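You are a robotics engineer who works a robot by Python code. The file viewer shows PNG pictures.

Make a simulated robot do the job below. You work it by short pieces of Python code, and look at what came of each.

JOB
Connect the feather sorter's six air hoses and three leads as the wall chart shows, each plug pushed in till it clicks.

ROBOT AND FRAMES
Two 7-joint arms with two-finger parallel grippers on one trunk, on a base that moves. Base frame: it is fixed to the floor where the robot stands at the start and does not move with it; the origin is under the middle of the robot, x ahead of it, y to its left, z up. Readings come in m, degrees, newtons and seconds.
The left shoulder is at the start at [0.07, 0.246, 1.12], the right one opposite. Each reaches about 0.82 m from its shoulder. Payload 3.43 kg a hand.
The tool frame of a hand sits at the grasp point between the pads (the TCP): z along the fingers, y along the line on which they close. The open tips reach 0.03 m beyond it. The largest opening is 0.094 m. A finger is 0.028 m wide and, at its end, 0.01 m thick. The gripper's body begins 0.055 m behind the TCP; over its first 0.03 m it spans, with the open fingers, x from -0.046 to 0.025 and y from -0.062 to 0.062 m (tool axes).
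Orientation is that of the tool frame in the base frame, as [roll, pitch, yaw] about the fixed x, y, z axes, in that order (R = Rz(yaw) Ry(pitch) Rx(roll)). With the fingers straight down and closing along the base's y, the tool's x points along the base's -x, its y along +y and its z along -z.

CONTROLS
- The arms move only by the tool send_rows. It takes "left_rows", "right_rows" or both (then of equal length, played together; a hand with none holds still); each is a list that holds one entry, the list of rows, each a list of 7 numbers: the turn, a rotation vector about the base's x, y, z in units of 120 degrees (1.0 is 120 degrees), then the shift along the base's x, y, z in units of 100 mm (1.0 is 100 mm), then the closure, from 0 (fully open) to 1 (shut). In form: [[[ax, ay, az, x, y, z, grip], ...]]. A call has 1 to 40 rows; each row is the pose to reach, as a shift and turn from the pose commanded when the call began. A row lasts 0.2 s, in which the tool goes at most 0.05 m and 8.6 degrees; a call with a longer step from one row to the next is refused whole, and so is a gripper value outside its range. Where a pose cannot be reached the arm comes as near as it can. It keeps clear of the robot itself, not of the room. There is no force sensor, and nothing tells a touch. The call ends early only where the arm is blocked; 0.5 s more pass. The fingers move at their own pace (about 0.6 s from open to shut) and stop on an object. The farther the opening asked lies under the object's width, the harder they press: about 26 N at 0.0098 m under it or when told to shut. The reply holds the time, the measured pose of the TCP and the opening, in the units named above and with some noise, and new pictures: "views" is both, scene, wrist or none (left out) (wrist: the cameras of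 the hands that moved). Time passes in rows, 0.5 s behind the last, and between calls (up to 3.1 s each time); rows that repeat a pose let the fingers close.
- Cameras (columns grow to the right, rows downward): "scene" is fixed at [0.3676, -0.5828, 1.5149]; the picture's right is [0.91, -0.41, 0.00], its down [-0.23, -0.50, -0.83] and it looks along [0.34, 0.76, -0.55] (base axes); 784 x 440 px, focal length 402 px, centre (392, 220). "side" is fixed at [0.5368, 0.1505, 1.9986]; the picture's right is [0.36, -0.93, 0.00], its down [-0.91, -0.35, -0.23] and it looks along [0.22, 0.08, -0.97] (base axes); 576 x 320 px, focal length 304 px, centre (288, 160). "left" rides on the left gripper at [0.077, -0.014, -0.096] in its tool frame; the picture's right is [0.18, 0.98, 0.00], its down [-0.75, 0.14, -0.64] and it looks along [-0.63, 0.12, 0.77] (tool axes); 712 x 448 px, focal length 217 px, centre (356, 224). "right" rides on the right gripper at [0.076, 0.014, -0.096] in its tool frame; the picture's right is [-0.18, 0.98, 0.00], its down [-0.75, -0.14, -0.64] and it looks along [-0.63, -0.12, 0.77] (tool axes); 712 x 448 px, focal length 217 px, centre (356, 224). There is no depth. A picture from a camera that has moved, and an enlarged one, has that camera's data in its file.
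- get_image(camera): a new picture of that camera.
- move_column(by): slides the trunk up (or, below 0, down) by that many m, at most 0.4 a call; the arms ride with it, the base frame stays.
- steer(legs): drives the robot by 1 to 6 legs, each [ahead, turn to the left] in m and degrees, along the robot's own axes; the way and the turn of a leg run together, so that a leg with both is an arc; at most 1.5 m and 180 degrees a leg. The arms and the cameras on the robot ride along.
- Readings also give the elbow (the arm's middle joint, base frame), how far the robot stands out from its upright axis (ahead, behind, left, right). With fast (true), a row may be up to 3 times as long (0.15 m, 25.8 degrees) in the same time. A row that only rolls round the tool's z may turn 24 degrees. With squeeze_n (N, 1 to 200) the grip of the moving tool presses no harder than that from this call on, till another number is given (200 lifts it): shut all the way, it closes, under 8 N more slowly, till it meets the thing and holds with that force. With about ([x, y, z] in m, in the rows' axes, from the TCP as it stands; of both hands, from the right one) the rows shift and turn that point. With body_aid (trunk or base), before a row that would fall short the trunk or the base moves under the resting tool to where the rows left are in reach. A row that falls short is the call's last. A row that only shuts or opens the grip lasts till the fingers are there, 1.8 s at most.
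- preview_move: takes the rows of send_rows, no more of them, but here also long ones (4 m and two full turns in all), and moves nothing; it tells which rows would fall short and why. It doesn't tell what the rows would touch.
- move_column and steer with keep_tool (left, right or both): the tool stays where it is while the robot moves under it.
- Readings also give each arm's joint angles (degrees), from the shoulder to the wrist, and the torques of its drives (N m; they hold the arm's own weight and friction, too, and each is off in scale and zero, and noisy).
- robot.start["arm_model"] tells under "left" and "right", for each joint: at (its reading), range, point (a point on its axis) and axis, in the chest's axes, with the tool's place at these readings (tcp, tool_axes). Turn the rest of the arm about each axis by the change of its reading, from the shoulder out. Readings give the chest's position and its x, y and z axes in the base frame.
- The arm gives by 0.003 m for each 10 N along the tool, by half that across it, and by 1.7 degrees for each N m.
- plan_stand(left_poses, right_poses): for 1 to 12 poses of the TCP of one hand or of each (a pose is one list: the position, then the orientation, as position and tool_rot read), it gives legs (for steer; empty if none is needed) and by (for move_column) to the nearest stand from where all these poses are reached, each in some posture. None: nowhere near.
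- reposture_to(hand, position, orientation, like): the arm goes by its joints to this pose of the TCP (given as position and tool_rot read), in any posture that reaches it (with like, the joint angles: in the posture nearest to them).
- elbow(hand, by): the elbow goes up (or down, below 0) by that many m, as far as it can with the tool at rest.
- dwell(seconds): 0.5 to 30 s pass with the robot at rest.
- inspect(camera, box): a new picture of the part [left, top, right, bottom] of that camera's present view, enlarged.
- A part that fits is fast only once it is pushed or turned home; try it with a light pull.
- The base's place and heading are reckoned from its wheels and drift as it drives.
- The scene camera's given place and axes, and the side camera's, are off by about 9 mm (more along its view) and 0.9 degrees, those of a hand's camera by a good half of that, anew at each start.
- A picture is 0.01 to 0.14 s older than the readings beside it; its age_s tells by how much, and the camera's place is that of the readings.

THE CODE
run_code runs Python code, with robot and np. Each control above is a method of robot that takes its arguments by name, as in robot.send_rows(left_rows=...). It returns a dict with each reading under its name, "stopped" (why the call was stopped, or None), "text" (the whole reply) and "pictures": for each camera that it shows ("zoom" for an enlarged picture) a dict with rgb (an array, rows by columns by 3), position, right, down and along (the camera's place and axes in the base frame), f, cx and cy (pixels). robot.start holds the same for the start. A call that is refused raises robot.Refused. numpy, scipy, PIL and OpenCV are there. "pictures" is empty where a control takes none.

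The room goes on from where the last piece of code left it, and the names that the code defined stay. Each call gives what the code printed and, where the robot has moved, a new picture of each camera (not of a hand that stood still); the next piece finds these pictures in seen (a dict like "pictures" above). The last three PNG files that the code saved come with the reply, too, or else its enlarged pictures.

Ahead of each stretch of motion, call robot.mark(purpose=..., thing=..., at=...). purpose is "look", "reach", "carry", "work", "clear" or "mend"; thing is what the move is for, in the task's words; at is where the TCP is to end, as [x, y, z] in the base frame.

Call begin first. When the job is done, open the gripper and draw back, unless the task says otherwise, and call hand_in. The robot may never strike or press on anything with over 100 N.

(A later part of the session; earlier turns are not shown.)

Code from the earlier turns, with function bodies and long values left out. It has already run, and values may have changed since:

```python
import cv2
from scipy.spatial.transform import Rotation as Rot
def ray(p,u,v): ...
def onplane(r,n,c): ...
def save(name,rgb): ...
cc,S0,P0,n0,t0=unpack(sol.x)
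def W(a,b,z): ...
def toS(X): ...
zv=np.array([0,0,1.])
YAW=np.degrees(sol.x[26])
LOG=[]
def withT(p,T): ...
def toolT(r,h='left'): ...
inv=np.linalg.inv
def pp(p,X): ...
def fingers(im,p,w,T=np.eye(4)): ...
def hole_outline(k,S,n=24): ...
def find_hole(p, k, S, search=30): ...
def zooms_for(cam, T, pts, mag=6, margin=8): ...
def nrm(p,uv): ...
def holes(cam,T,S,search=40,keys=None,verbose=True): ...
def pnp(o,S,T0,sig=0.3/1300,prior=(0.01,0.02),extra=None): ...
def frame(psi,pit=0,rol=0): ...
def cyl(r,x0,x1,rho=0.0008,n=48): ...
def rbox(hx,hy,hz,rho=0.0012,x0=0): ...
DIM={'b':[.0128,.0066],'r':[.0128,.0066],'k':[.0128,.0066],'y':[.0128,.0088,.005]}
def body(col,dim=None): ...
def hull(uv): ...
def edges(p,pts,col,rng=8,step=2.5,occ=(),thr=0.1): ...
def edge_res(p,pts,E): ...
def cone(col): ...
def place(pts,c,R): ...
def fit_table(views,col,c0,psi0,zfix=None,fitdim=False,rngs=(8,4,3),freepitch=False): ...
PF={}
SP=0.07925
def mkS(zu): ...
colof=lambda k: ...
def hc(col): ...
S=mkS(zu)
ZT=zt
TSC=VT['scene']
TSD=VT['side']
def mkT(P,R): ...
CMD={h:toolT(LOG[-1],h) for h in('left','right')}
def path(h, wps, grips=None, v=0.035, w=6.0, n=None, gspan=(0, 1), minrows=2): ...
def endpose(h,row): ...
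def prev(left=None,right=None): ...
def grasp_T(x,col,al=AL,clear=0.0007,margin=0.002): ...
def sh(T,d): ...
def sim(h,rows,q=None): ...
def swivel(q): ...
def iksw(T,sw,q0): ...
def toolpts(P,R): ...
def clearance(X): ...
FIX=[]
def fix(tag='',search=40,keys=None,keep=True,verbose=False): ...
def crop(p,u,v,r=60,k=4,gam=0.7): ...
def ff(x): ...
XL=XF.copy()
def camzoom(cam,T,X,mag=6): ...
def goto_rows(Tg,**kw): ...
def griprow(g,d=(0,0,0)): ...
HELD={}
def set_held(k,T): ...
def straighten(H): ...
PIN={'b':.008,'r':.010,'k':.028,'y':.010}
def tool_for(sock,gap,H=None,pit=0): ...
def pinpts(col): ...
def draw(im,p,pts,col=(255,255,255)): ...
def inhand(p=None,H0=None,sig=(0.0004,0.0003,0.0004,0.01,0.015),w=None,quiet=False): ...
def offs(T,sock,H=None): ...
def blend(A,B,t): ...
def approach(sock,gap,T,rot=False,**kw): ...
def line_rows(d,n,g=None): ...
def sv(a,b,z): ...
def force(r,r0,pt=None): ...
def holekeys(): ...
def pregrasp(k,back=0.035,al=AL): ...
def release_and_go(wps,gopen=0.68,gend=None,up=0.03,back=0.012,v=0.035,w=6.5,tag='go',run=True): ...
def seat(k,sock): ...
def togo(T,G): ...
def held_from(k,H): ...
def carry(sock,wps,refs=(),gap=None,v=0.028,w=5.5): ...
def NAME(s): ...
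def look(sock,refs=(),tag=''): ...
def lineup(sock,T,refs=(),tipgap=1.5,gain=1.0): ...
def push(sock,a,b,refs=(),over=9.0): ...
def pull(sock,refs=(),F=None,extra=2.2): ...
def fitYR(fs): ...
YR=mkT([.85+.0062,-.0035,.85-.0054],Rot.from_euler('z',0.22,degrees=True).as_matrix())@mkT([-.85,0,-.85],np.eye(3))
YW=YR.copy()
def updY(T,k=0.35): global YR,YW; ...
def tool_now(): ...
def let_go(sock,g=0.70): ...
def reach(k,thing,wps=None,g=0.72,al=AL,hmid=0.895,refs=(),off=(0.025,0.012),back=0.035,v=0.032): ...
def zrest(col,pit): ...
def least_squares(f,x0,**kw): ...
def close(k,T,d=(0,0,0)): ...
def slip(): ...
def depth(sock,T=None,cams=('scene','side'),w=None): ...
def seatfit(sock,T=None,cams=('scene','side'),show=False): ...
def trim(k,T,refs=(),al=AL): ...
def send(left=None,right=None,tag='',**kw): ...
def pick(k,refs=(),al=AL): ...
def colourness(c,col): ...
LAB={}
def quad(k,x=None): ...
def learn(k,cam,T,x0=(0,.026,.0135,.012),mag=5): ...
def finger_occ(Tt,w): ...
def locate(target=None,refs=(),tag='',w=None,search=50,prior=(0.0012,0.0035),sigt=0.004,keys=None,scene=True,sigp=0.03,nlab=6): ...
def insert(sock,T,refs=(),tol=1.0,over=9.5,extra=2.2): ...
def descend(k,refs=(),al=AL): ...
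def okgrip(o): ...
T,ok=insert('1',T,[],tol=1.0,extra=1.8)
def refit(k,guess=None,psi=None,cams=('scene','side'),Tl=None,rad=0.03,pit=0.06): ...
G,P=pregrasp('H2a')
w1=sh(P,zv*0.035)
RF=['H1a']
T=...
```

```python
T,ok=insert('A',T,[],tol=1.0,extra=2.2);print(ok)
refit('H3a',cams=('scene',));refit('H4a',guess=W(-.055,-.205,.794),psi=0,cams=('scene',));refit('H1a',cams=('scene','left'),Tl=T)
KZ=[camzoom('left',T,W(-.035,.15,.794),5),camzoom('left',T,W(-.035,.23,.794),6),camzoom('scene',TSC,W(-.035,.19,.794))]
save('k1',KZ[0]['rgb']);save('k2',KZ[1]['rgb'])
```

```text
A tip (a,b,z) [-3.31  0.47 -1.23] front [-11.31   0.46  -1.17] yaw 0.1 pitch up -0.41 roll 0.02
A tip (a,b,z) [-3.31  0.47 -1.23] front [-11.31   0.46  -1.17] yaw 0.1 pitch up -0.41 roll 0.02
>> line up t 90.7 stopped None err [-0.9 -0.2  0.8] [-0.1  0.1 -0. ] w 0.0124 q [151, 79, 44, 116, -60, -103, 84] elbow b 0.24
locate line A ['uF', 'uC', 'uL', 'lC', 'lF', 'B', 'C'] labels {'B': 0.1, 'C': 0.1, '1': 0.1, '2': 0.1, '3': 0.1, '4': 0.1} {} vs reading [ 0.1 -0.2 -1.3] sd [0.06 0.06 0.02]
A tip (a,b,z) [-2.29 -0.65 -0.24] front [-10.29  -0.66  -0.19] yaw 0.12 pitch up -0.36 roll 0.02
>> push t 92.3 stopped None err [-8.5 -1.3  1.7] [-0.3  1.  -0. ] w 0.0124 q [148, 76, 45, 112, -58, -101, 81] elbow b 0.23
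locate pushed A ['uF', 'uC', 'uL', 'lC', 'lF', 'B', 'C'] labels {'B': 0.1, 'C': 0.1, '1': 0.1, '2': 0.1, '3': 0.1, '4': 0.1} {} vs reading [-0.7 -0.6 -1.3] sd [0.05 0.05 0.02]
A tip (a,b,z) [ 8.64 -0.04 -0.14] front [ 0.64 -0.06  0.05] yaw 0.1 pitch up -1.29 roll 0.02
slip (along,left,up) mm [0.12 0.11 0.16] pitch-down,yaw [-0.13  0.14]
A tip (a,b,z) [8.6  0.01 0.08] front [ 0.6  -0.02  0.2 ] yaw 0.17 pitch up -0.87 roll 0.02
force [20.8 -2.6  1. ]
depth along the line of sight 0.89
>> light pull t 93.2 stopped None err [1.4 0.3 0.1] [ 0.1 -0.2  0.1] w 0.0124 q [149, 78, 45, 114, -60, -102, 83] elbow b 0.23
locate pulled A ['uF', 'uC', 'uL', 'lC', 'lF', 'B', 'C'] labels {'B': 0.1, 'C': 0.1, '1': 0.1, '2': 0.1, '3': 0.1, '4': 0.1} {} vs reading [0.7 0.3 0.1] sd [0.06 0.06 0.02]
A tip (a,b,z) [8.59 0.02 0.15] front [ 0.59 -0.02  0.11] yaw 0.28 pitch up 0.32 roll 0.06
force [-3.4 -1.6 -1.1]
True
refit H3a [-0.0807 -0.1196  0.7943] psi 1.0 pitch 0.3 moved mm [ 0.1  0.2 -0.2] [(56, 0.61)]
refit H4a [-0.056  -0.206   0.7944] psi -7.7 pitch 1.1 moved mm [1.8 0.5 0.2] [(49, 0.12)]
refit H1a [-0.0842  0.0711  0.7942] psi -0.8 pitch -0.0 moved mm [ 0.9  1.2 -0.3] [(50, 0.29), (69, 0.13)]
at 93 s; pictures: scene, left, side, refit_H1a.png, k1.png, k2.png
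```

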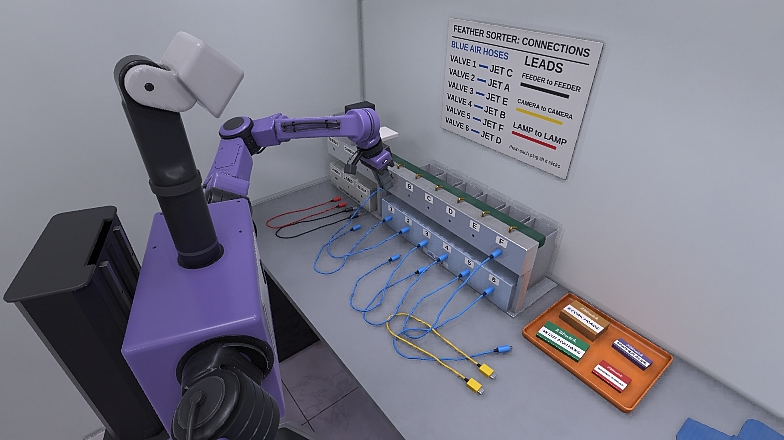

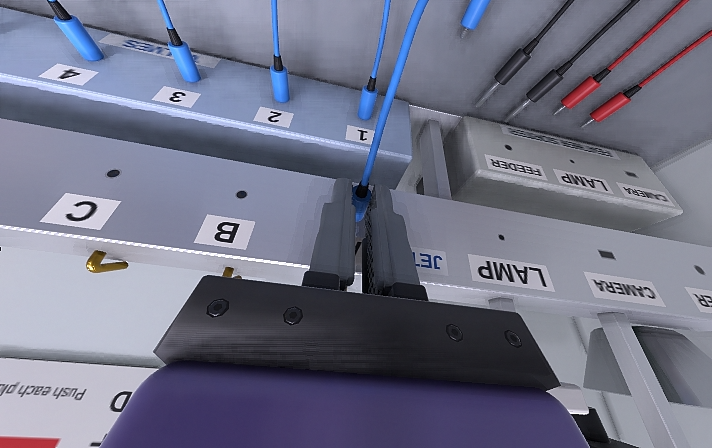

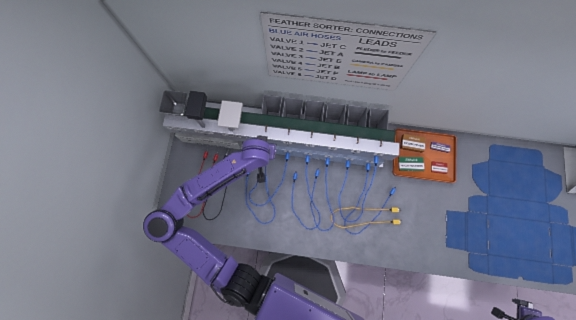

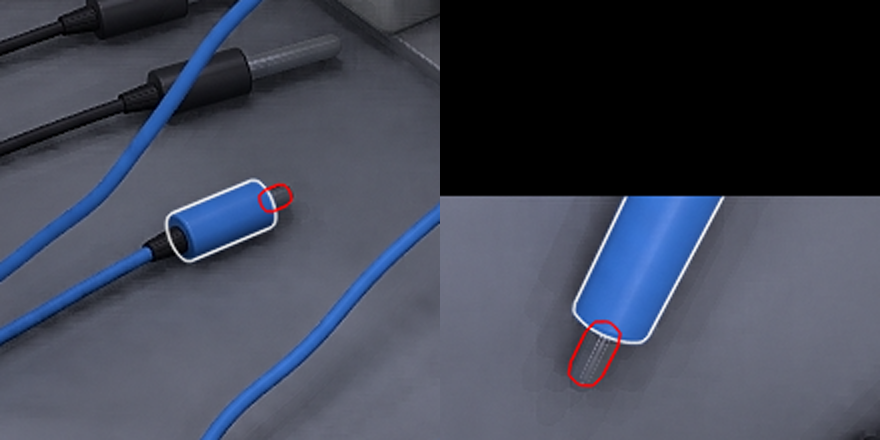

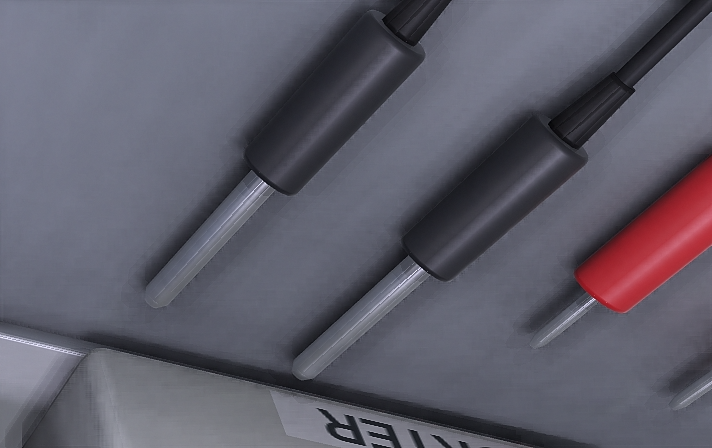

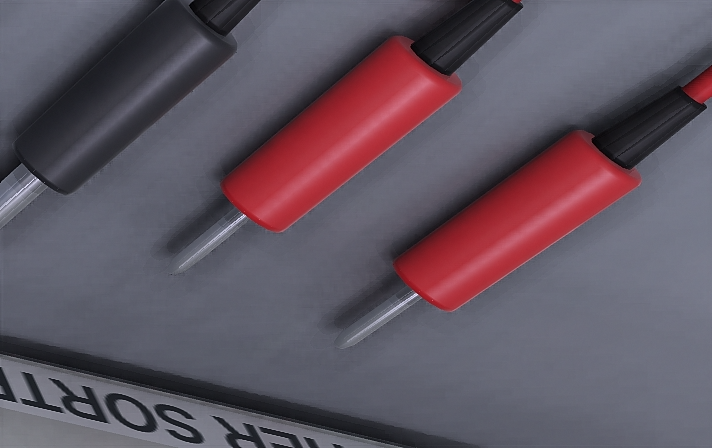

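```python
TKZ=T.copy()
let_go('A',0.72)
G,P=pregrasp('H3a');w1=blend(tool_now(),P,0.5);w1[:3,3]=W(-0.085,-0.09,0.995);w2=sh(P,zv*0.06)
RF=['H4a']
T=reach('H3a','air hose plug for jet E',wps=[w1,w2],g=0.72,refs=RF)
```

```text
>> open t 93.8 stopped None err [-0.6 -1.1 -0. ] [ 0.1 -0.3  0.1] w 0.0262 q [149, 78, 45, 114, -60, -102, 83] elbow b 0.24
every row is in reach
>> pre H3a t 96.6 stopped None err [-3.  -2.2 -0.9] [ 0.1 -0.  -0. ] w 0.0262 q [132, 61, 42, 131, -81, -81, 111] elbow b 0.18
locate pre H3a ['uC', 'lC', 'lF', 'E'] labels {'5': 0.1} {'H3a': (139, 1.0), 'H4a': (137, 0.9)} vs reading [2.6 1.3 1.7] sd [0.14 0.19 0.1 ] plug shift [-0.36 -0.4 ] -3.4 pitch up 1.9
at 97 s; pictures: scene, left, side, loc.png
```

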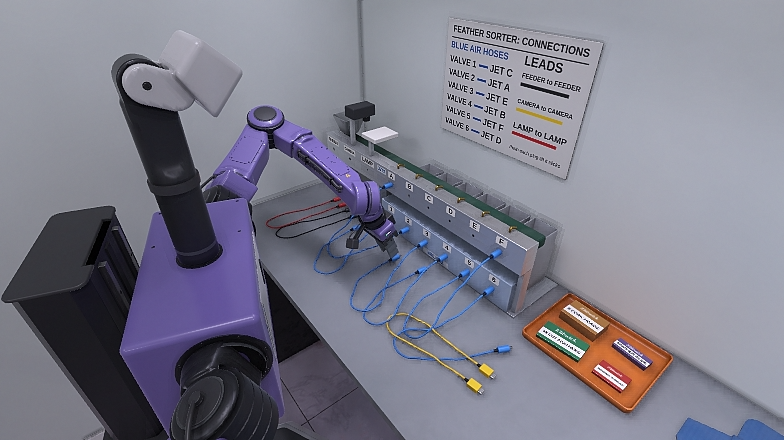

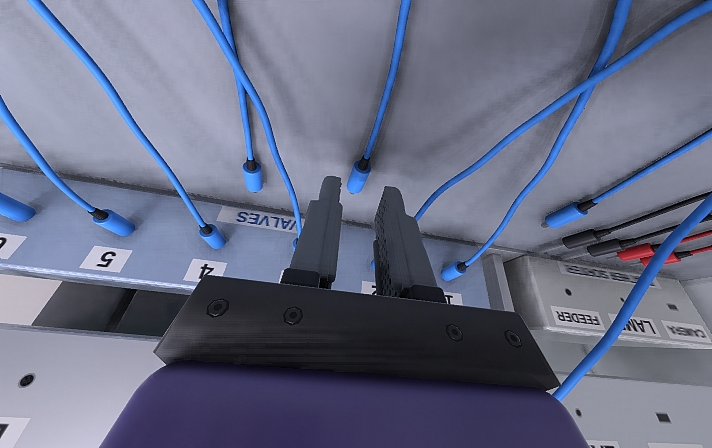

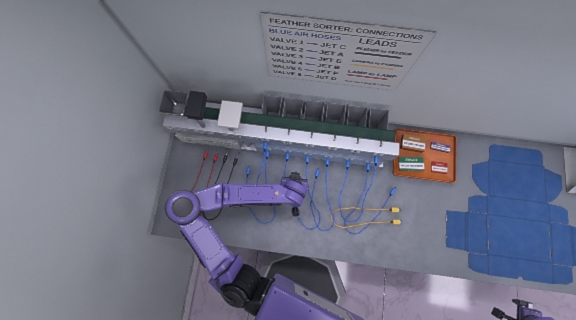

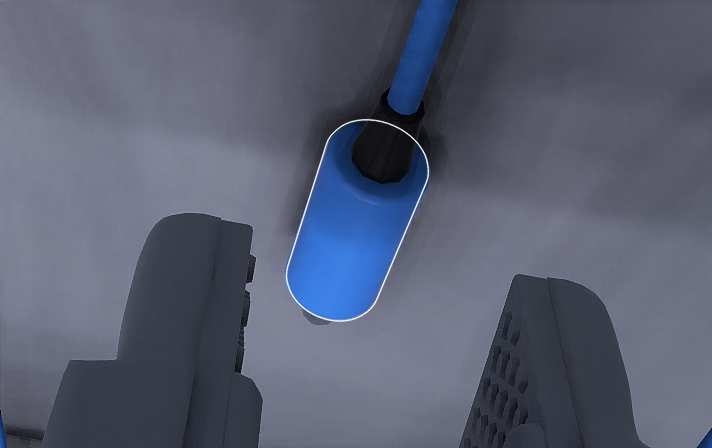

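```python
def table():
    rows=[]
    for f in FIX:
        if any(s in f['tag'] for s in('push','press','pull','more','again','dwell','closed','labels','open')): continue
        t=f['T']@inv(XL);R_=toolT(f['r'])
        rows.append((f['tag'],toS(t[:3,3]),(f['cmd'][:3,3]-t[:3,3])*1000,(R_[:3,3]-t[:3,3])*1000,np.degrees(Rot.from_matrix(f['cmd'][:3,:3]@t[:3,:3].T).as_rotvec())))
    return rows
for r_ in table(): print(r_[0].ljust(10),r_[1].round(2),r_[2].round(1),r_[3].round(1),r_[4].round(2))
```

```text
wp         [-0.22 -0.25  1.08] [ 4.  -2.9 -3.6] [ 4.7 -3.1 -4. ] [-0.1  -0.1   0.28]
pre H6a    [-0.1  -0.45  0.86] [ 7.3 -4.5 -4.1] [ 5.6 -3.6 -4.4] [-0.28 -0.03  0.12]
pre H6a    [-0.1  -0.45  0.86] [ 7.3 -4.  -4.2] [ 5.5 -3.1 -4.6] [-0.36 -0.2  -0.02]
at H6a     [-0.08 -0.47  0.82] [ 5.3 -2.1 -6.2] [ 6.1 -3.7 -5.3] [-0.05 -0.07 -0.03]
trim       [-0.08 -0.46  0.82] [ 5.6 -1.9 -4.5] [ 7.  -3.4 -5. ] [-0.04  0.1   0.05]
pre 6      [-0.04 -0.4   0.86] [ 6.4 -3.8 -6.7] [ 6.7 -4.7 -6. ] [ 0.1  -0.07  0.39]
line 6     [-0.04 -0.4   0.86] [ 7.4 -3.8 -6. ] [ 5.9 -3.  -5.5] [ 0.1  -0.05  0.43]
pre H5a    [-0.16 -0.32  0.85] [ 6.4 -4.  -6.8] [ 6.3 -4.7 -4.9] [-0.1   0.1   0.26]
at H5a     [-0.15 -0.31  0.82] [ 5.3 -3.4 -6.2] [ 5.7 -3.6 -5.6] [0.12 0.16 0.22]
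pre 5      [-0.04 -0.32  0.86] [ 5.5 -2.2 -4.3] [ 6.4 -1.6 -6.2] [ 0.01 -0.35  0.13]
line 5     [-0.04 -0.32  0.86] [ 6.  -1.6 -5. ] [ 6.2 -4.2 -5.1] [ 0.02 -0.34  0.11]
pre H5b    [-0.14 -0.36  0.85] [ 4.9 -5.7 -6.6] [ 5.7 -5.4 -6.9] [0.06 0.03 0.31]
pre H5b    [-0.14 -0.36  0.85] [ 4.3 -6.1 -5.4] [ 5.  -5.9 -5.7] [-0.11  0.31  0.24]
at H5b     [-0.13 -0.36  0.82] [ 6.5 -4.2 -6.4] [ 5.8 -4.7 -6.2] [-0.2   0.22 -0.03]
at H5b     [-0.13 -0.36  0.82] [ 4.7 -5.1 -5.4] [ 4.  -5.6 -5.2] [0.   0.63 0.06]
pre F      [-0.04 -0.4   0.97] [ 6.9 -3.4 -4.7] [ 6.6 -3.4 -4.8] [ 0.14 -0.1   0.12]
line F     [-0.04 -0.4   0.97] [ 7.8 -2.9 -4.4] [ 7.7 -2.4 -4.4] [ 0.15 -0.04  0.14]
pre H4b    [-0.11 -0.26  0.86] [ 5.  -2.8 -6.9] [ 5.7 -2.7 -6.6] [-0.05 -0.09  0.41]
at H4b     [-0.1  -0.25  0.82] [ 4.5 -4.7 -6. ] [ 5.9 -4.  -6. ] [-0.05 -0.02 -0.  ]
trim H4b   [-0.1  -0.25  0.82] [ 3.8 -4.9 -5.8] [ 4.  -5.6 -5.1] [-0.13 -0.05 -0.  ]
pre 4      [-0.04 -0.24  0.86] [ 6.3 -2.  -5.8] [ 6.  -3.2 -6.5] [-0.22 -0.13  0.28]
line 4     [-0.04 -0.24  0.86] [ 6.5 -1.3 -5.8] [ 5.9 -2.4 -4.2] [-0.21 -0.17  0.3 ]
pre H3b    [-0.12 -0.18  0.85] [ 3.7 -1.9 -5.6] [ 5.4 -2.9 -5.6] [-0.03 -0.17  0.33]
at H3b     [-0.11 -0.17  0.82] [ 4.4 -2.7 -5.5] [ 4.  -3.6 -5.5] [-0.15 -0.07  0.09]
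pre 3      [-0.04 -0.16  0.86] [ 4.4 -1.1 -6.2] [ 3.1 -1.6 -5.2] [ 0.15 -0.12 -0.03]
line 3     [-0.04 -0.16  0.86] [ 4.2 -1.3 -5.7] [ 4.1 -1.8 -5.9] [ 0.15 -0.13 -0.06]
pre H2b    [-0.07 -0.07  0.85] [ 5.8 -0.6 -6.9] [ 4.5 -2.  -6.5] [ 0.37 -0.    0.49]
at H2b     [-0.06 -0.07  0.82] [ 4.8 -1.3 -6.6] [ 4.6 -1.  -6.1] [ 0.22 -0.2   0.48]
pre 2      [-0.04 -0.08  0.86] [ 5.  -1.2 -5.9] [ 4.6 -1.4 -6.1] [0.04 0.15 0.3 ]
pre H1b    [-0.12  0.02  0.85] [ 3.5 -0.5 -6.6] [ 2.  -0.3 -4.6] [ 0.11 -0.12  0.38]
at H1b     [-0.11  0.02  0.82] [ 3.3 -1.3 -6.1] [ 3.1 -1.3 -6. ] [-0.2  -0.03  0.22]
pre 1      [-0.04 -0.    0.86] [ 3.9  0.9 -5.7] [ 4.3 -0.1 -5.7] [-0.05  0.19  0.26]
line 1     [-0.04  0.    0.86] [ 4.3  0.2 -6.2] [ 4.   0.5 -5.2] [-0.1   0.18  0.25]
pre H2a    [-0.07 -0.03  0.85] [ 4.9 -0.2 -4.8] [ 3.3 -1.2 -5.7] [-0.09  0.13  0.28]
at H2a     [-0.06 -0.03  0.82] [ 4.3 -0.2 -6. ] [ 3.3 -1.1 -8. ] [-0.12  0.03  0.29]
pre A      [-0.04  0.    0.98] [ 3.6 -0.9 -5.3] [ 4.   0.3 -4.5] [ 0.02 -0.18  0.31]
line A     [-0.04 -0.    0.98] [ 4.2  0.  -5.2] [ 3.3 -0.1 -4.4] [ 0.   -0.13  0.29]
pre H3a    [-0.11 -0.12  0.85] [ 5.  -0.1 -5.6] [ 1.9 -2.3 -6.5] [-0.07 -0.11  0.27]
at 97 s; pictures: none, as the robot has not moved
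```

```python
def fitY(near=None):
    fs=[f for f in FIX[1:] if not any(s in f['tag'] for s in('push','press','pull','more','again','dwell','closed','labels','open'))]
    Tt=[f['T']@inv(XL) for f in fs];P=np.array([t[:3,3] for t in Tt]);c=P.mean(0) if near is None else near
    wt=0.3+np.exp(-np.linalg.norm(P-c,axis=1)**2/0.15**2)
    Dc=np.array([f['cmd'][:3,3] for f in fs])-P;Dr=np.array([toolT(f['r'])[:3,3] for f in fs])-P;D=(Dc+Dr)/2
    Rv=np.array([Rot.from_matrix(f['cmd'][:3,:3]@t[:3,:3].T).as_rotvec() for f,t in zip(fs,Tt)])
    def f(x): return np.r_[((x[:3]+np.cross(x[3:],P-c)-D)*wt[:,None]).ravel()/.0008,((x[3:]-Rv)*wt[:,None]).ravel()/.005]
    s=least_squares(f,np.zeros(6),x_scale=1e-3);x=s.x
    return mkT(c+x[:3],Rot.from_rotvec(x[3:]).as_matrix())@mkT(-c,np.eye(3)),x,np.std(x[:3]+np.cross(x[3:],P-c)-Dc,axis=0)
def updY(T,k=None):
    global YR,YW
    YR=fitY((T@inv(XL))[:3,3])[0];YW=YR.copy()
_,x,sd_=fitY();print(x[:3]*1000,np.degrees(x[3:]),sd_*1000);updY(T)
if pick('H3a',RF):
    Tn=tool_now();w2=blend(Tn,tool_for('E',0.03),0.5);w2[:3,3]=W(-0.085,-0.2,0.945)
    T=carry('E',[sh(Tn,zv*0.055),w2],[],v=0.033)
```

```text
[ 5.045  -2.8345 -5.7501] [-0.0618 -0.0516  0.2377] [0.9107 1.8304 0.7319]
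>> down H3a t 97.9 stopped None err [-1.8  0.4  0.9] [ 0.1  0.1 -0.1] w 0.0262 q [127, 60, 41, 128, -88, -75, 106] elbow b 0.18
locate at H3a ['lF'] labels {'5': 0.2} {'H3a': (139, 0.3), 'H4a': (119, 1.1)} vs reading [ 1.  -2.  -0.1] sd [0.2  0.36 0.15] plug shift [-0.04 -0.11] -1.3 pitch up 1.4
to go fwd,left,up [ 0.9   1.44 -0.79] yaw -1.2
>> close H3a t 98.5 stopped None err [-1.7  0.1  0.7] [ 0.1  0.1 -0.1] w 0.0125 q [127, 60, 41, 128, -88, -75, 106] elbow b 0.18
in hand: n 36 res 0.23 shift (along,left,up) mm [ 0.15 -0.26 -0.01] yaw,pitch-down [-0.17 -0.08]
held H3a [-3.5  -0.26 30.93] [-0.937 -0.003  0.349] finger margin 3.47
every row is in reach
>> to E t 101.3 stopped None err [-0.4 -1.7 -0.6] [-0.  -0.  -0.2] w 0.0125 q [127, 20, 60, 87, -49, -87, 103] elbow b -0.01
locate pre E ['B', 'C', 'D'] labels {'F': 0.1, 'D': 0.1, 'C': 0.1, '5': 0.1, '6': 0.1, '4': 0.1} {} vs reading [-0.1  2.6 -0.5] sd [0.1  0.09 0.04]
slip (along,left,up) mm [0.12 0.   0.06] pitch-down,yaw [0.34 0.31]
E tip (a,b,z) [-3.81  0.94 -1.09] front [-11.81   0.93  -1.05] yaw 0.11 pitch up -0.34 roll -0.07
at 101 s; pictures: scene, left, side, loc.png, inhand.png
```

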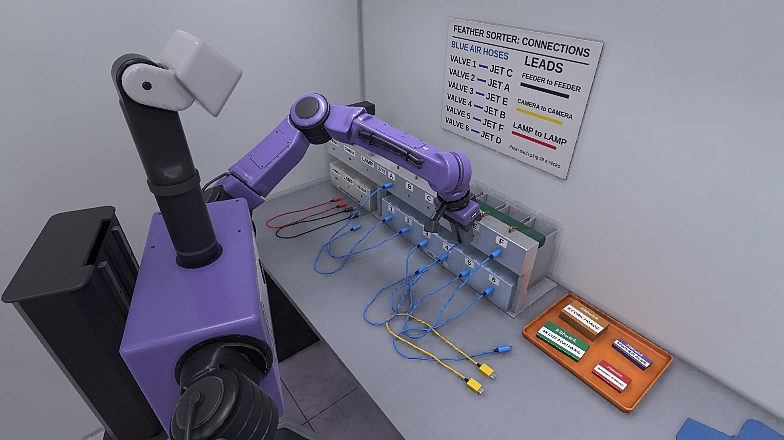

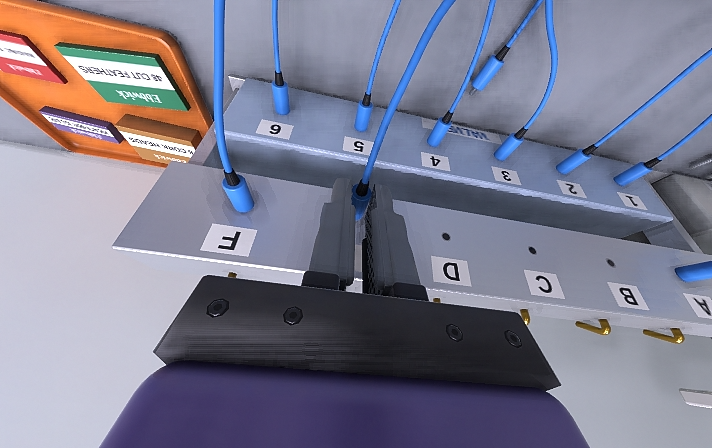

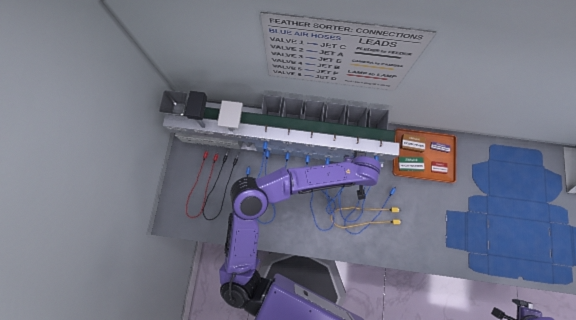

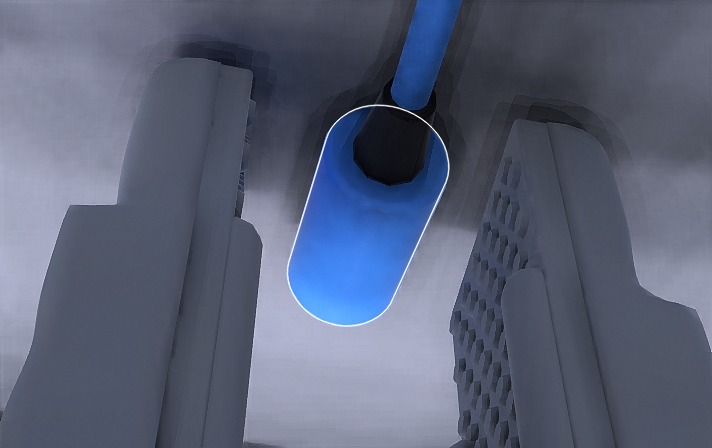

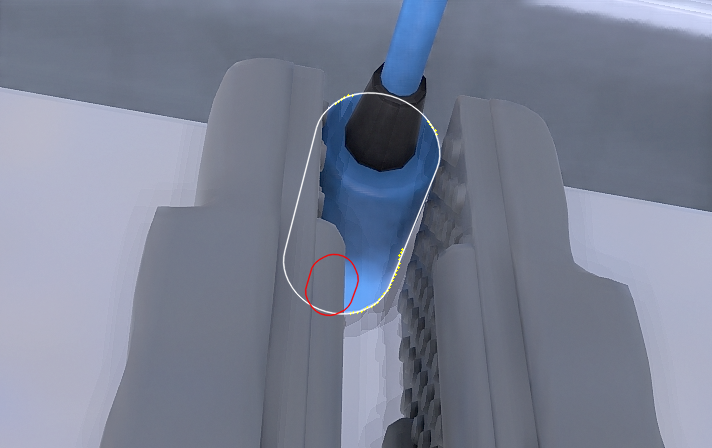

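```python
T,ok=insert('E',T,[],tol=1.0,extra=2.4);print(ok)
```

```text
E tip (a,b,z) [-3.81  0.94 -1.09] front [-11.81   0.93  -1.05] yaw 0.11 pitch up -0.34 roll -0.07
E tip (a,b,z) [-3.81  0.94 -1.09] front [-11.81   0.93  -1.05] yaw 0.11 pitch up -0.34 roll -0.07
>> line up t 102.0 stopped None err [-0.7 -1.6 -0.3] [ 0.  -0.  -0.1] w 0.0125 q [127, 20, 60, 86, -48, -88, 103] elbow b -0.01
locate line E ['B', 'C', 'D'] labels {'F': 0.1, 'D': 0.1, 'C': 0.1, '5': 0.1, '6': 0.1, '4': 0.1} {} vs reading [-0.8  1.3 -0.7] sd [0.09 0.09 0.04]
E tip (a,b,z) [-2.79  0.6  -0.44] front [-10.79   0.58  -0.4 ] yaw 0.1 pitch up -0.33 roll -0.04
>> push t 103.6 stopped None err [-10.5  -3.   -0.2] [-0.2  1.  -0.2] w 0.0125 q [125, 19, 60, 82, -47, -88, 99] elbow b -0.02
locate pushed E ['B', 'C', 'D'] labels {'F': 0.1, 'D': 0.1, 'C': 0.2, '5': 0.1, '6': 0.1, '4': 0.2} {} vs reading [ 0.7  0.1 -0.3] sd [0.09 0.08 0.04]
E tip (a,b,z) [ 8.37 -0.15 -0.36] front [ 0.38 -0.14 -0.17] yaw -0.05 pitch up -1.39 roll 0.07
slip (along,left,up) mm [0.04 0.18 0.15] pitch-down,yaw [-0.63  0.98]
E tip (a,b,z) [8.3  0.27 0.08] front [0.3  0.19 0.14] yaw 0.62 pitch up -0.42 roll 0.08
force [20.4 -1.4 -1.8]
depth along the line of sight 0.5
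>> light pull t 104.6 stopped None err [ 2.8  0.  -1.5] [0.1 0.  0. ] w 0.0125 q [126, 20, 60, 84, -49, -88, 101] elbow b -0.02
locate pulled E ['B', 'C', 'D'] labels {'F': 0.1, 'D': 0.1, 'C': 0.1, '5': 0.1, '6': 0.1, '4': 0.2} {} vs reading [-1.5  0.2  0.4] sd [0.09 0.07 0.04]
E tip (a,b,z) [8.42 0.29 0.09] front [ 0.42  0.18 -0.  ] yaw 0.79 pitch up 0.7 roll -0.05
force [-3.5  1.6  1.6]
True
at 105 s; pictures: scene, left, side, inhand.png
```

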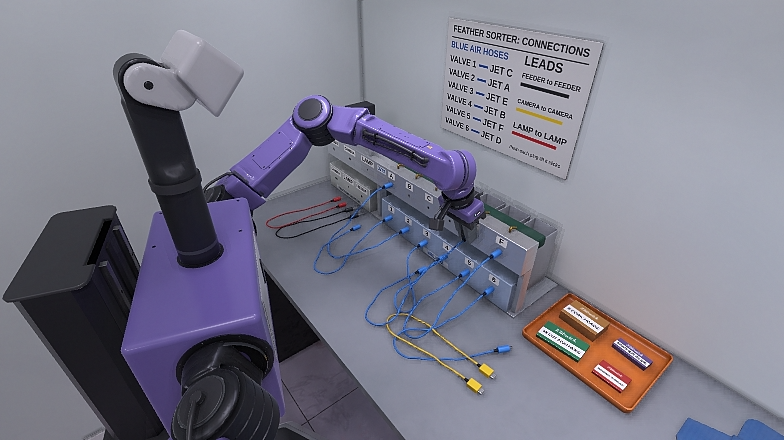

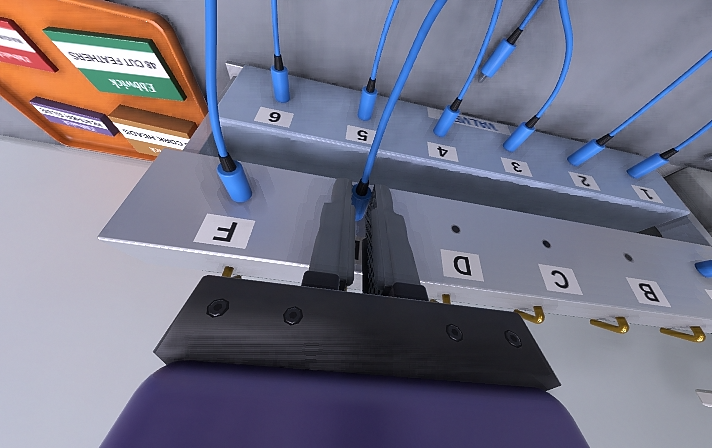

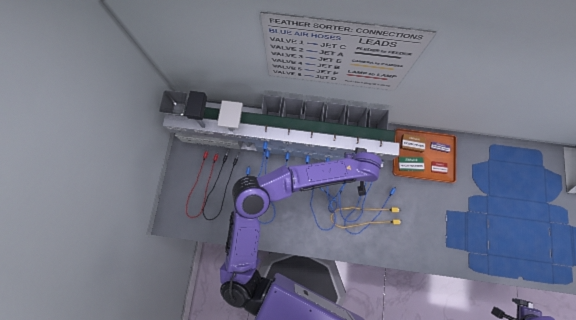

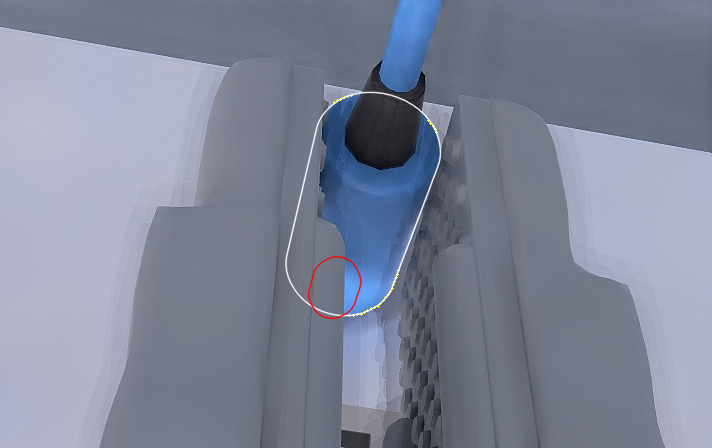

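```python
fs=[f for f in FIX[1:] if not any(s in f['tag'] for s in('push','press','pull','more','again','dwell','closed','labels','open'))]
Pp=np.array([(f['T']@inv(XL))[:3,3] for f in fs]);Dd=np.array([(f['cmd'][:3,3]+toolT(f['r'])[:3,3])/2 for f in fs])-Pp;c=Pp.mean(0)
s=least_squares(lambda x:(x[:3]+np.cross(x[3:6],Pp-c)+x[6]*(Pp-c)-Dd).ravel()*1000,np.zeros(7),x_scale=1e-3);print(s.x,np.std(s.fun),SP*(1+s.x[6]))
KS=0.08/SP;C0=S['3'].copy();rs=lambda X:C0+(np.array(X)-C0)*KS
for k in S:S[k]=rs(S[k])
for k in PF:PF[k]=np.r_[rs(PF[k][:3]),PF[k][3:5]]
for k in DIM:DIM[k]=[d*KS for d in DIM[k]]
for k in LAB:LAB[k]=LAB[k]*KS
ZT=rs([0,0,ZT])[2];O=S['1'].copy();O[2]=0;SP=0.08
for M in[TSC,TSD,TKZ]+[f['T'] for f in FIX]:
    if not any(M is m for m in globals().setdefault('_done',[])): M[:3,3]=rs(M[:3,3]);_done.append(M)
KZ=[withT(KZ[0],TKZ),withT(KZ[1],TKZ),withT(KZ[2],TSC)]
T=FIX[-1]['T'];updY(T);_,x,sd_=fitY();print(x[:3]*1000,np.degrees(x[3:]),sd_*1000,ZT,DIM)
T=locate(None,[],'open check')
refit('H4a',cams=('scene','left'),Tl=T)
p=robot.inspect(camera='scene',box=[345,230,515,360])['pictures']['zoom'];save('t1',p['rgb'])
p=robot.inspect(camera='left',box=[330,0,640,180])['pictures']['zoom'];save('t2',p['rgb'])
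```

```text
[ 0.0051 -0.0025 -0.0056 -0.002   0.0027  0.005   0.0096] 0.6825156720713643 0.08001097216452283
[ 6.5428 -1.4325 -6.4308] [-0.0565 -0.0412  0.2364] [0.8154 0.8965 0.6667] 0.7870343892015422 {'b': [0.013102839116719242, 0.006783596214511041], 'r': [0.013153312302839115, 0.00663217665615142], 'k': [0.012921135646687697, 0.006662460567823343], 'y': [0.012517350157728705, 0.008741955835962144, 0.005552050473186119]}
locate open check ['B', 'C', 'D'] labels {'F': 0.1, 'D': 0.1, 'C': 0.1, '5': 0.1, '6': 0.1, '4': 0.2} {} vs reading [-1.1  0.1  1.1] sd [0.08 0.08 0.04]
refit H4a [-0.0559 -0.2075  0.7939] psi -7.9 pitch 0.6 moved mm [ 0.4  0.6 -0.1] [(41, 0.1), (96, 0.09)]
at 105 s; pictures: refit_H4a.png, t1.png, t2.png
```

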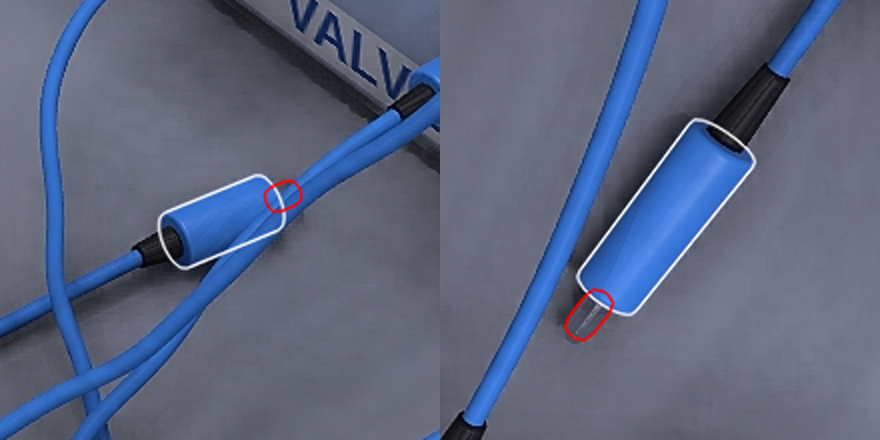

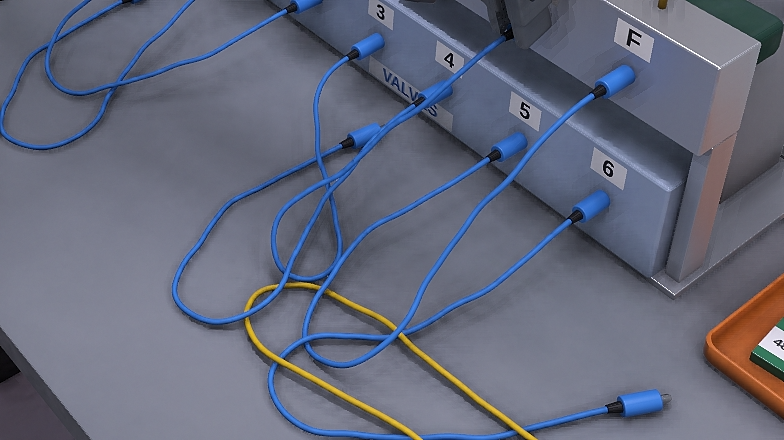

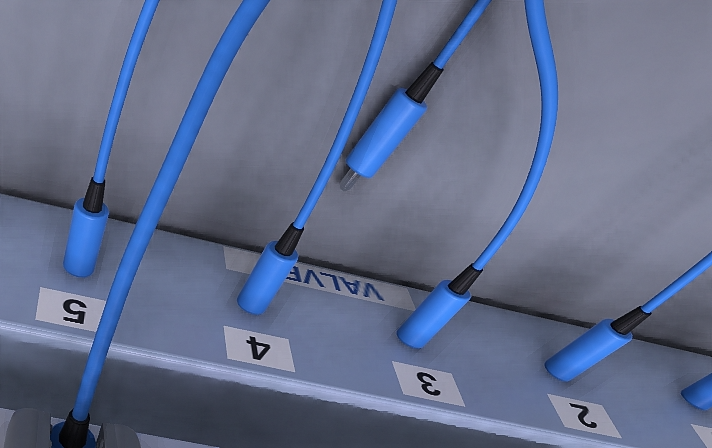

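```python
BIASUP=-0.0002
let_go('E',0.73)
G,P=pregrasp('H4a');w1=blend(tool_now(),P,0.6);w1[:3,3]=W(-0.07,-0.235,0.99);w2=sh(P,zv*0.06+n0*0.004)
T=reach('H4a','air hose plug for jet B',wps=[w1,w2],g=0.74,refs=[])
```

```text
>> open t 105.1 stopped None err [-1.1  0.6  0.7] [ 0.1 -0.1 -0. ] w 0.0257 q [126, 20, 60, 85, -49, -88, 102] elbow b -0.02
every row is in reach
>> pre H4a t 107.7 stopped None err [ 0.  -1.6 -0.5] [0.2 0.  0.2] w 0.0257 q [123, 44, 51, 118, -78, -74, 104] elbow b 0.11
locate pre H4a [] labels {'5': 0.1, '2': 0.1, 'F': 0.1, '6': 0.1, '1': 0.1} {'H4a': (140, 0.3)} vs reading [-0.5  1.2 -0.1] sd [0.13 0.1  0.05] plug shift [-0.5  -0.03] 0.5 pitch up 1.9
at 108 s; pictures: scene, left, side, loc.png
```

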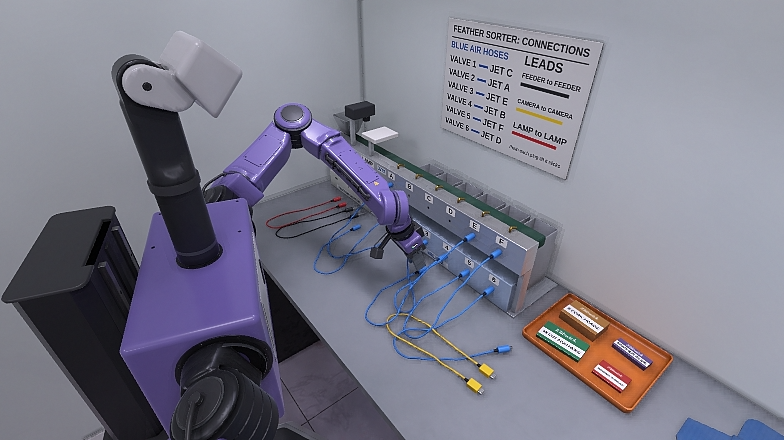

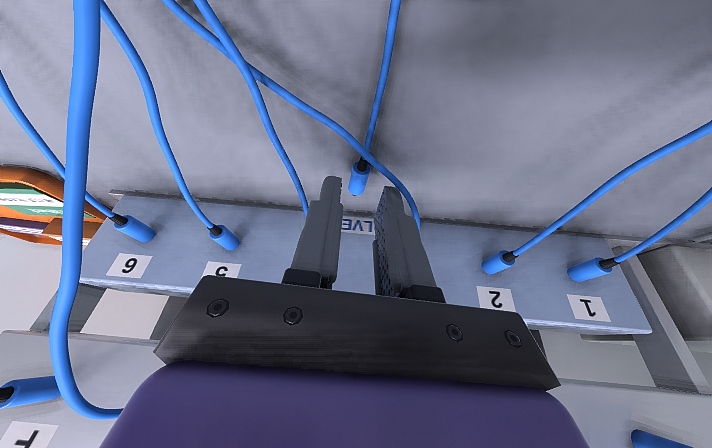

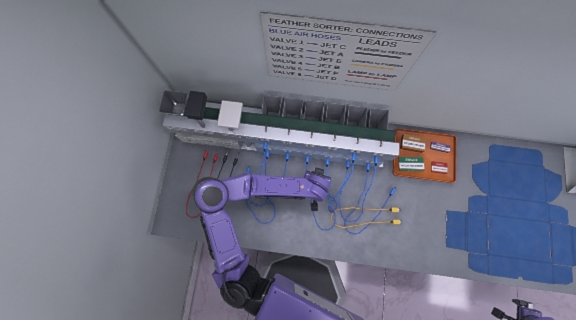

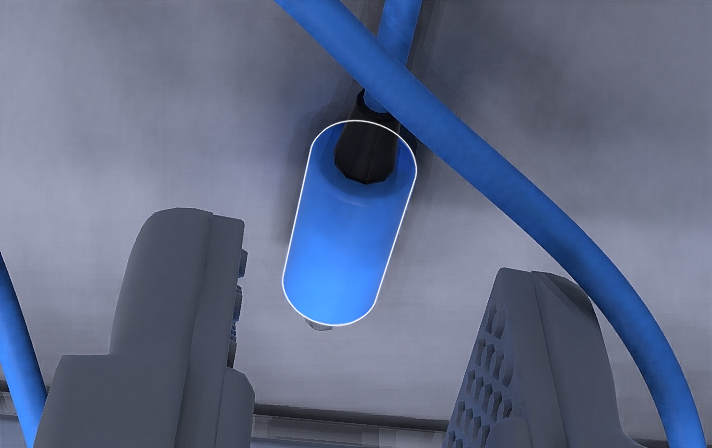

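```python
if pick('H4a',[]):
    Tn=tool_now();w2=blend(Tn,tool_for('B',0.03),0.5);w2[:3,3]=W(-0.068,-0.165,0.935)
    T=carry('B',[sh(Tn,zv*0.065+n0*0.004),w2],[],v=0.028)
```

```text
>> down H4a t 109.1 stopped None err [ 0.9 -1.   1.1] [ 0.1  0.2 -0.3] w 0.0257 q [119, 42, 49, 115, -83, -70, 104] elbow b 0.09
locate at H4a [] labels {'6': 0.1, '1': 0.1} {'H4a': (135, 0.4)} vs reading [-0.7  0.5 -0.6] sd [0.33 0.31 0.14] plug shift [-0.02 -0.07] 0.3 pitch up 1.4
to go fwd,left,up [ 0.35  0.51 -0.51] yaw 0.7
>> close H4a t 109.6 stopped None err [ 1.  -1.1  0.9] [0.1 0.2 0.1] w 0.0127 q [119, 42, 49, 115, -83, -70, 104] elbow b 0.09
in hand: n 20 res 0.58 shift (along,left,up) mm [-0.6   0.34  0.12] yaw,pitch-down [-0.38 -2.33]
held H4a [-2.31  0.34 29.97] [-0.95  -0.007  0.313] finger margin 1.99
every row is in reach
>> to B t 112.3 stopped None err [-1.  -0.3 -0.2] [ 0.1  0.3 -0.2] w 0.0127 q [141, 63, 50, 111, -54, -96, 90] elbow b 0.19
locate pre B ['uC', 'uL', 'lC', 'lF', 'C', 'D'] labels {'C': 0.1, 'A': 0.1, 'D': 0.1, '2': 0.1, '3': 0.1, '1': 0.1} {} vs reading [ 0.4 -0.4 -0.6] sd [0.05 0.07 0.02]
slip (along,left,up) mm [ 0.92 -0.25  0.03] pitch-down,yaw [2.61 1.67]
B tip (a,b,z) [-2.83 -0.23 -1.87] front [-10.82  -0.43  -1.47] yaw 1.48 pitch up -2.87 roll 0.02
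at 112 s; pictures: scene, left, side, loc.png, inhand.png
```

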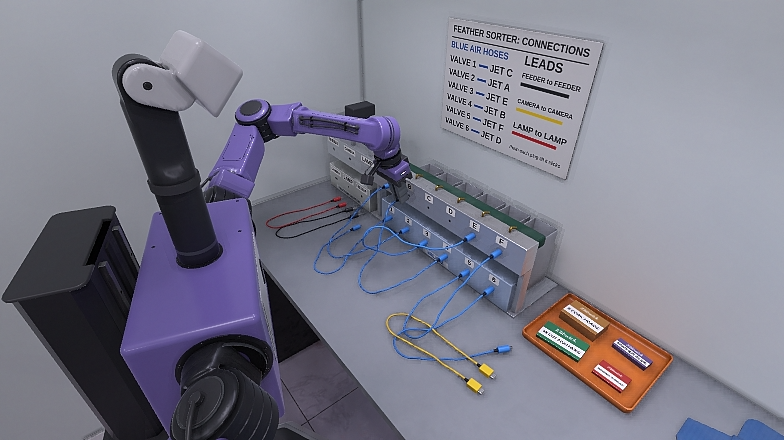

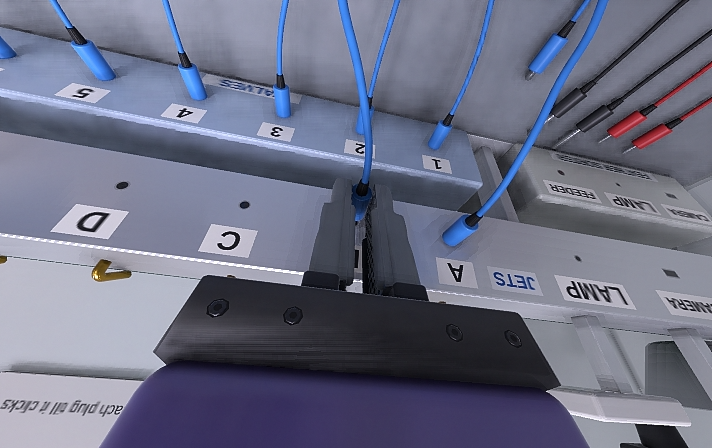

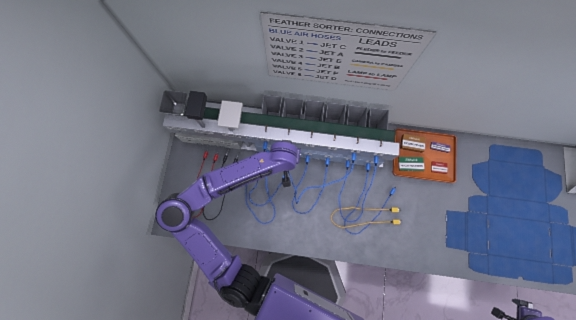

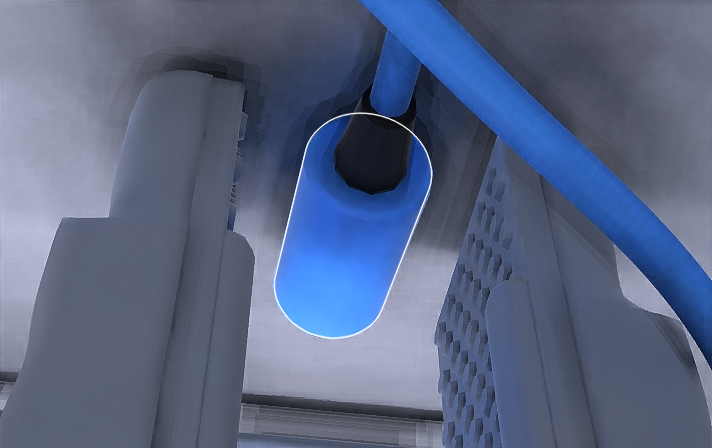

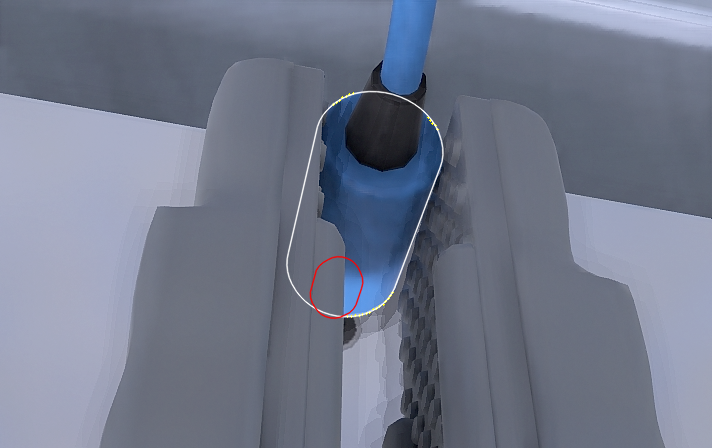

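```python
def lineup_rot(sock,T,refs=(),tipgap=1.8):
    Tt=T@inv(XL);Tg=tool_for(sock,PIN[HELD['col']]+tipgap/1000);robot.mark(purpose='work',thing=NAME(sock),at=[float(x) for x in (YW@tool_for(sock,0))[:3,3]])
    C=CMD['left'].copy();C[:3,3]+=Tg[:3,3]-Tt[:3,3];C[:3,:3]=Tg[:3,:3]@Tt[:3,:3].T@C[:3,:3]
    send(path('left',[C],minrows=2),tag='line up');HELD['r0']=LOG[-1];return look(sock,refs,'line')
T,a,b=lineup_rot('B',T)
T,ok=insert('B',T,[],tol=1.0,extra=2.4);print(ok)
refit('H1a',cams=('scene','left'),Tl=T)
```

```text
>> line up t 113.3 stopped None err [-0.8  0.4 -1.2] [ 0.1 -0.1 -0.1] w 0.0127 q [142, 65, 50, 114, -59, -94, 89] elbow b 0.19
locate line B ['uC', 'uL', 'lC', 'lF', 'C', 'D'] labels {'C': 0.1, 'A': 0.1, 'D': 0.0, '2': 0.1, '3': 0.1, '1': 0.1} {} vs reading [ 0.4 -0.5  1.2] sd [0.04 0.07 0.02]
B tip (a,b,z) [-1.37  0.25  0.88] front [-9.37  0.25  0.83] yaw -0.05 pitch up 0.37 roll -0.04
B tip (a,b,z) [-1.37  0.25  0.88] front [-9.37  0.25  0.83] yaw -0.05 pitch up 0.37 roll -0.04
>> push t 114.8 stopped None err [-8.7 -2.3  0.4] [-0.1  0.8 -0. ] w 0.0127 q [140, 62, 50, 110, -57, -93, 87] elbow b 0.19
locate pushed B ['uC', 'uL', 'lC', 'lF', 'C', 'D'] labels {'C': 0.1, 'A': 0.1, 'D': 0.1, '2': 0.1, '3': 0.1, '1': 0.1} {} vs reading [-0.2  0.5  0.5] sd [0.04 0.06 0.02]
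B tip (a,b,z) [8.09 0.22 0.59] front [0.09 0.22 0.68] yaw 0.04 pitch up -0.64 roll 0.0
slip (along,left,up) mm [ 0.73 -0.24  0.04] pitch-down,yaw [3.55 1.64]
B tip (a,b,z) [7.89 0.22 0.25] front [-0.1   0.22  0.47] yaw 0.0 pitch up -1.57 roll 0.01
force [19.8 -1.7  0.6]
depth along the line of sight 0.56
>> light pull t 115.8 stopped None err [1.8 1.4 1. ] [ 0.2 -0.4 -0. ] w 0.0127 q [142, 64, 49, 112, -59, -93, 88] elbow b 0.19
locate pulled B ['uC', 'uL', 'lC', 'lF', 'C', 'D'] labels {'C': 0.1, 'A': 0.1, 'D': 0.1, '2': 0.1, '3': 0.1, '1': 0.1} {} vs reading [-0.1 -0.8 -0.8] sd [0.04 0.06 0.02]
B tip (a,b,z) [7.92 0.25 0.26] front [-0.08  0.24  0.3 ] yaw 0.09 pitch up -0.3 roll 0.06
force [-5.7 -0.9 -1.7]
True
refit H1a [-0.085   0.0718  0.7938] psi -0.8 pitch 0.0 moved mm [-0.  0. -0.] [(50, 0.25), (113, 0.23)]
at 116 s; pictures: scene, left, side, inhand.png, refit_H1a.png
```

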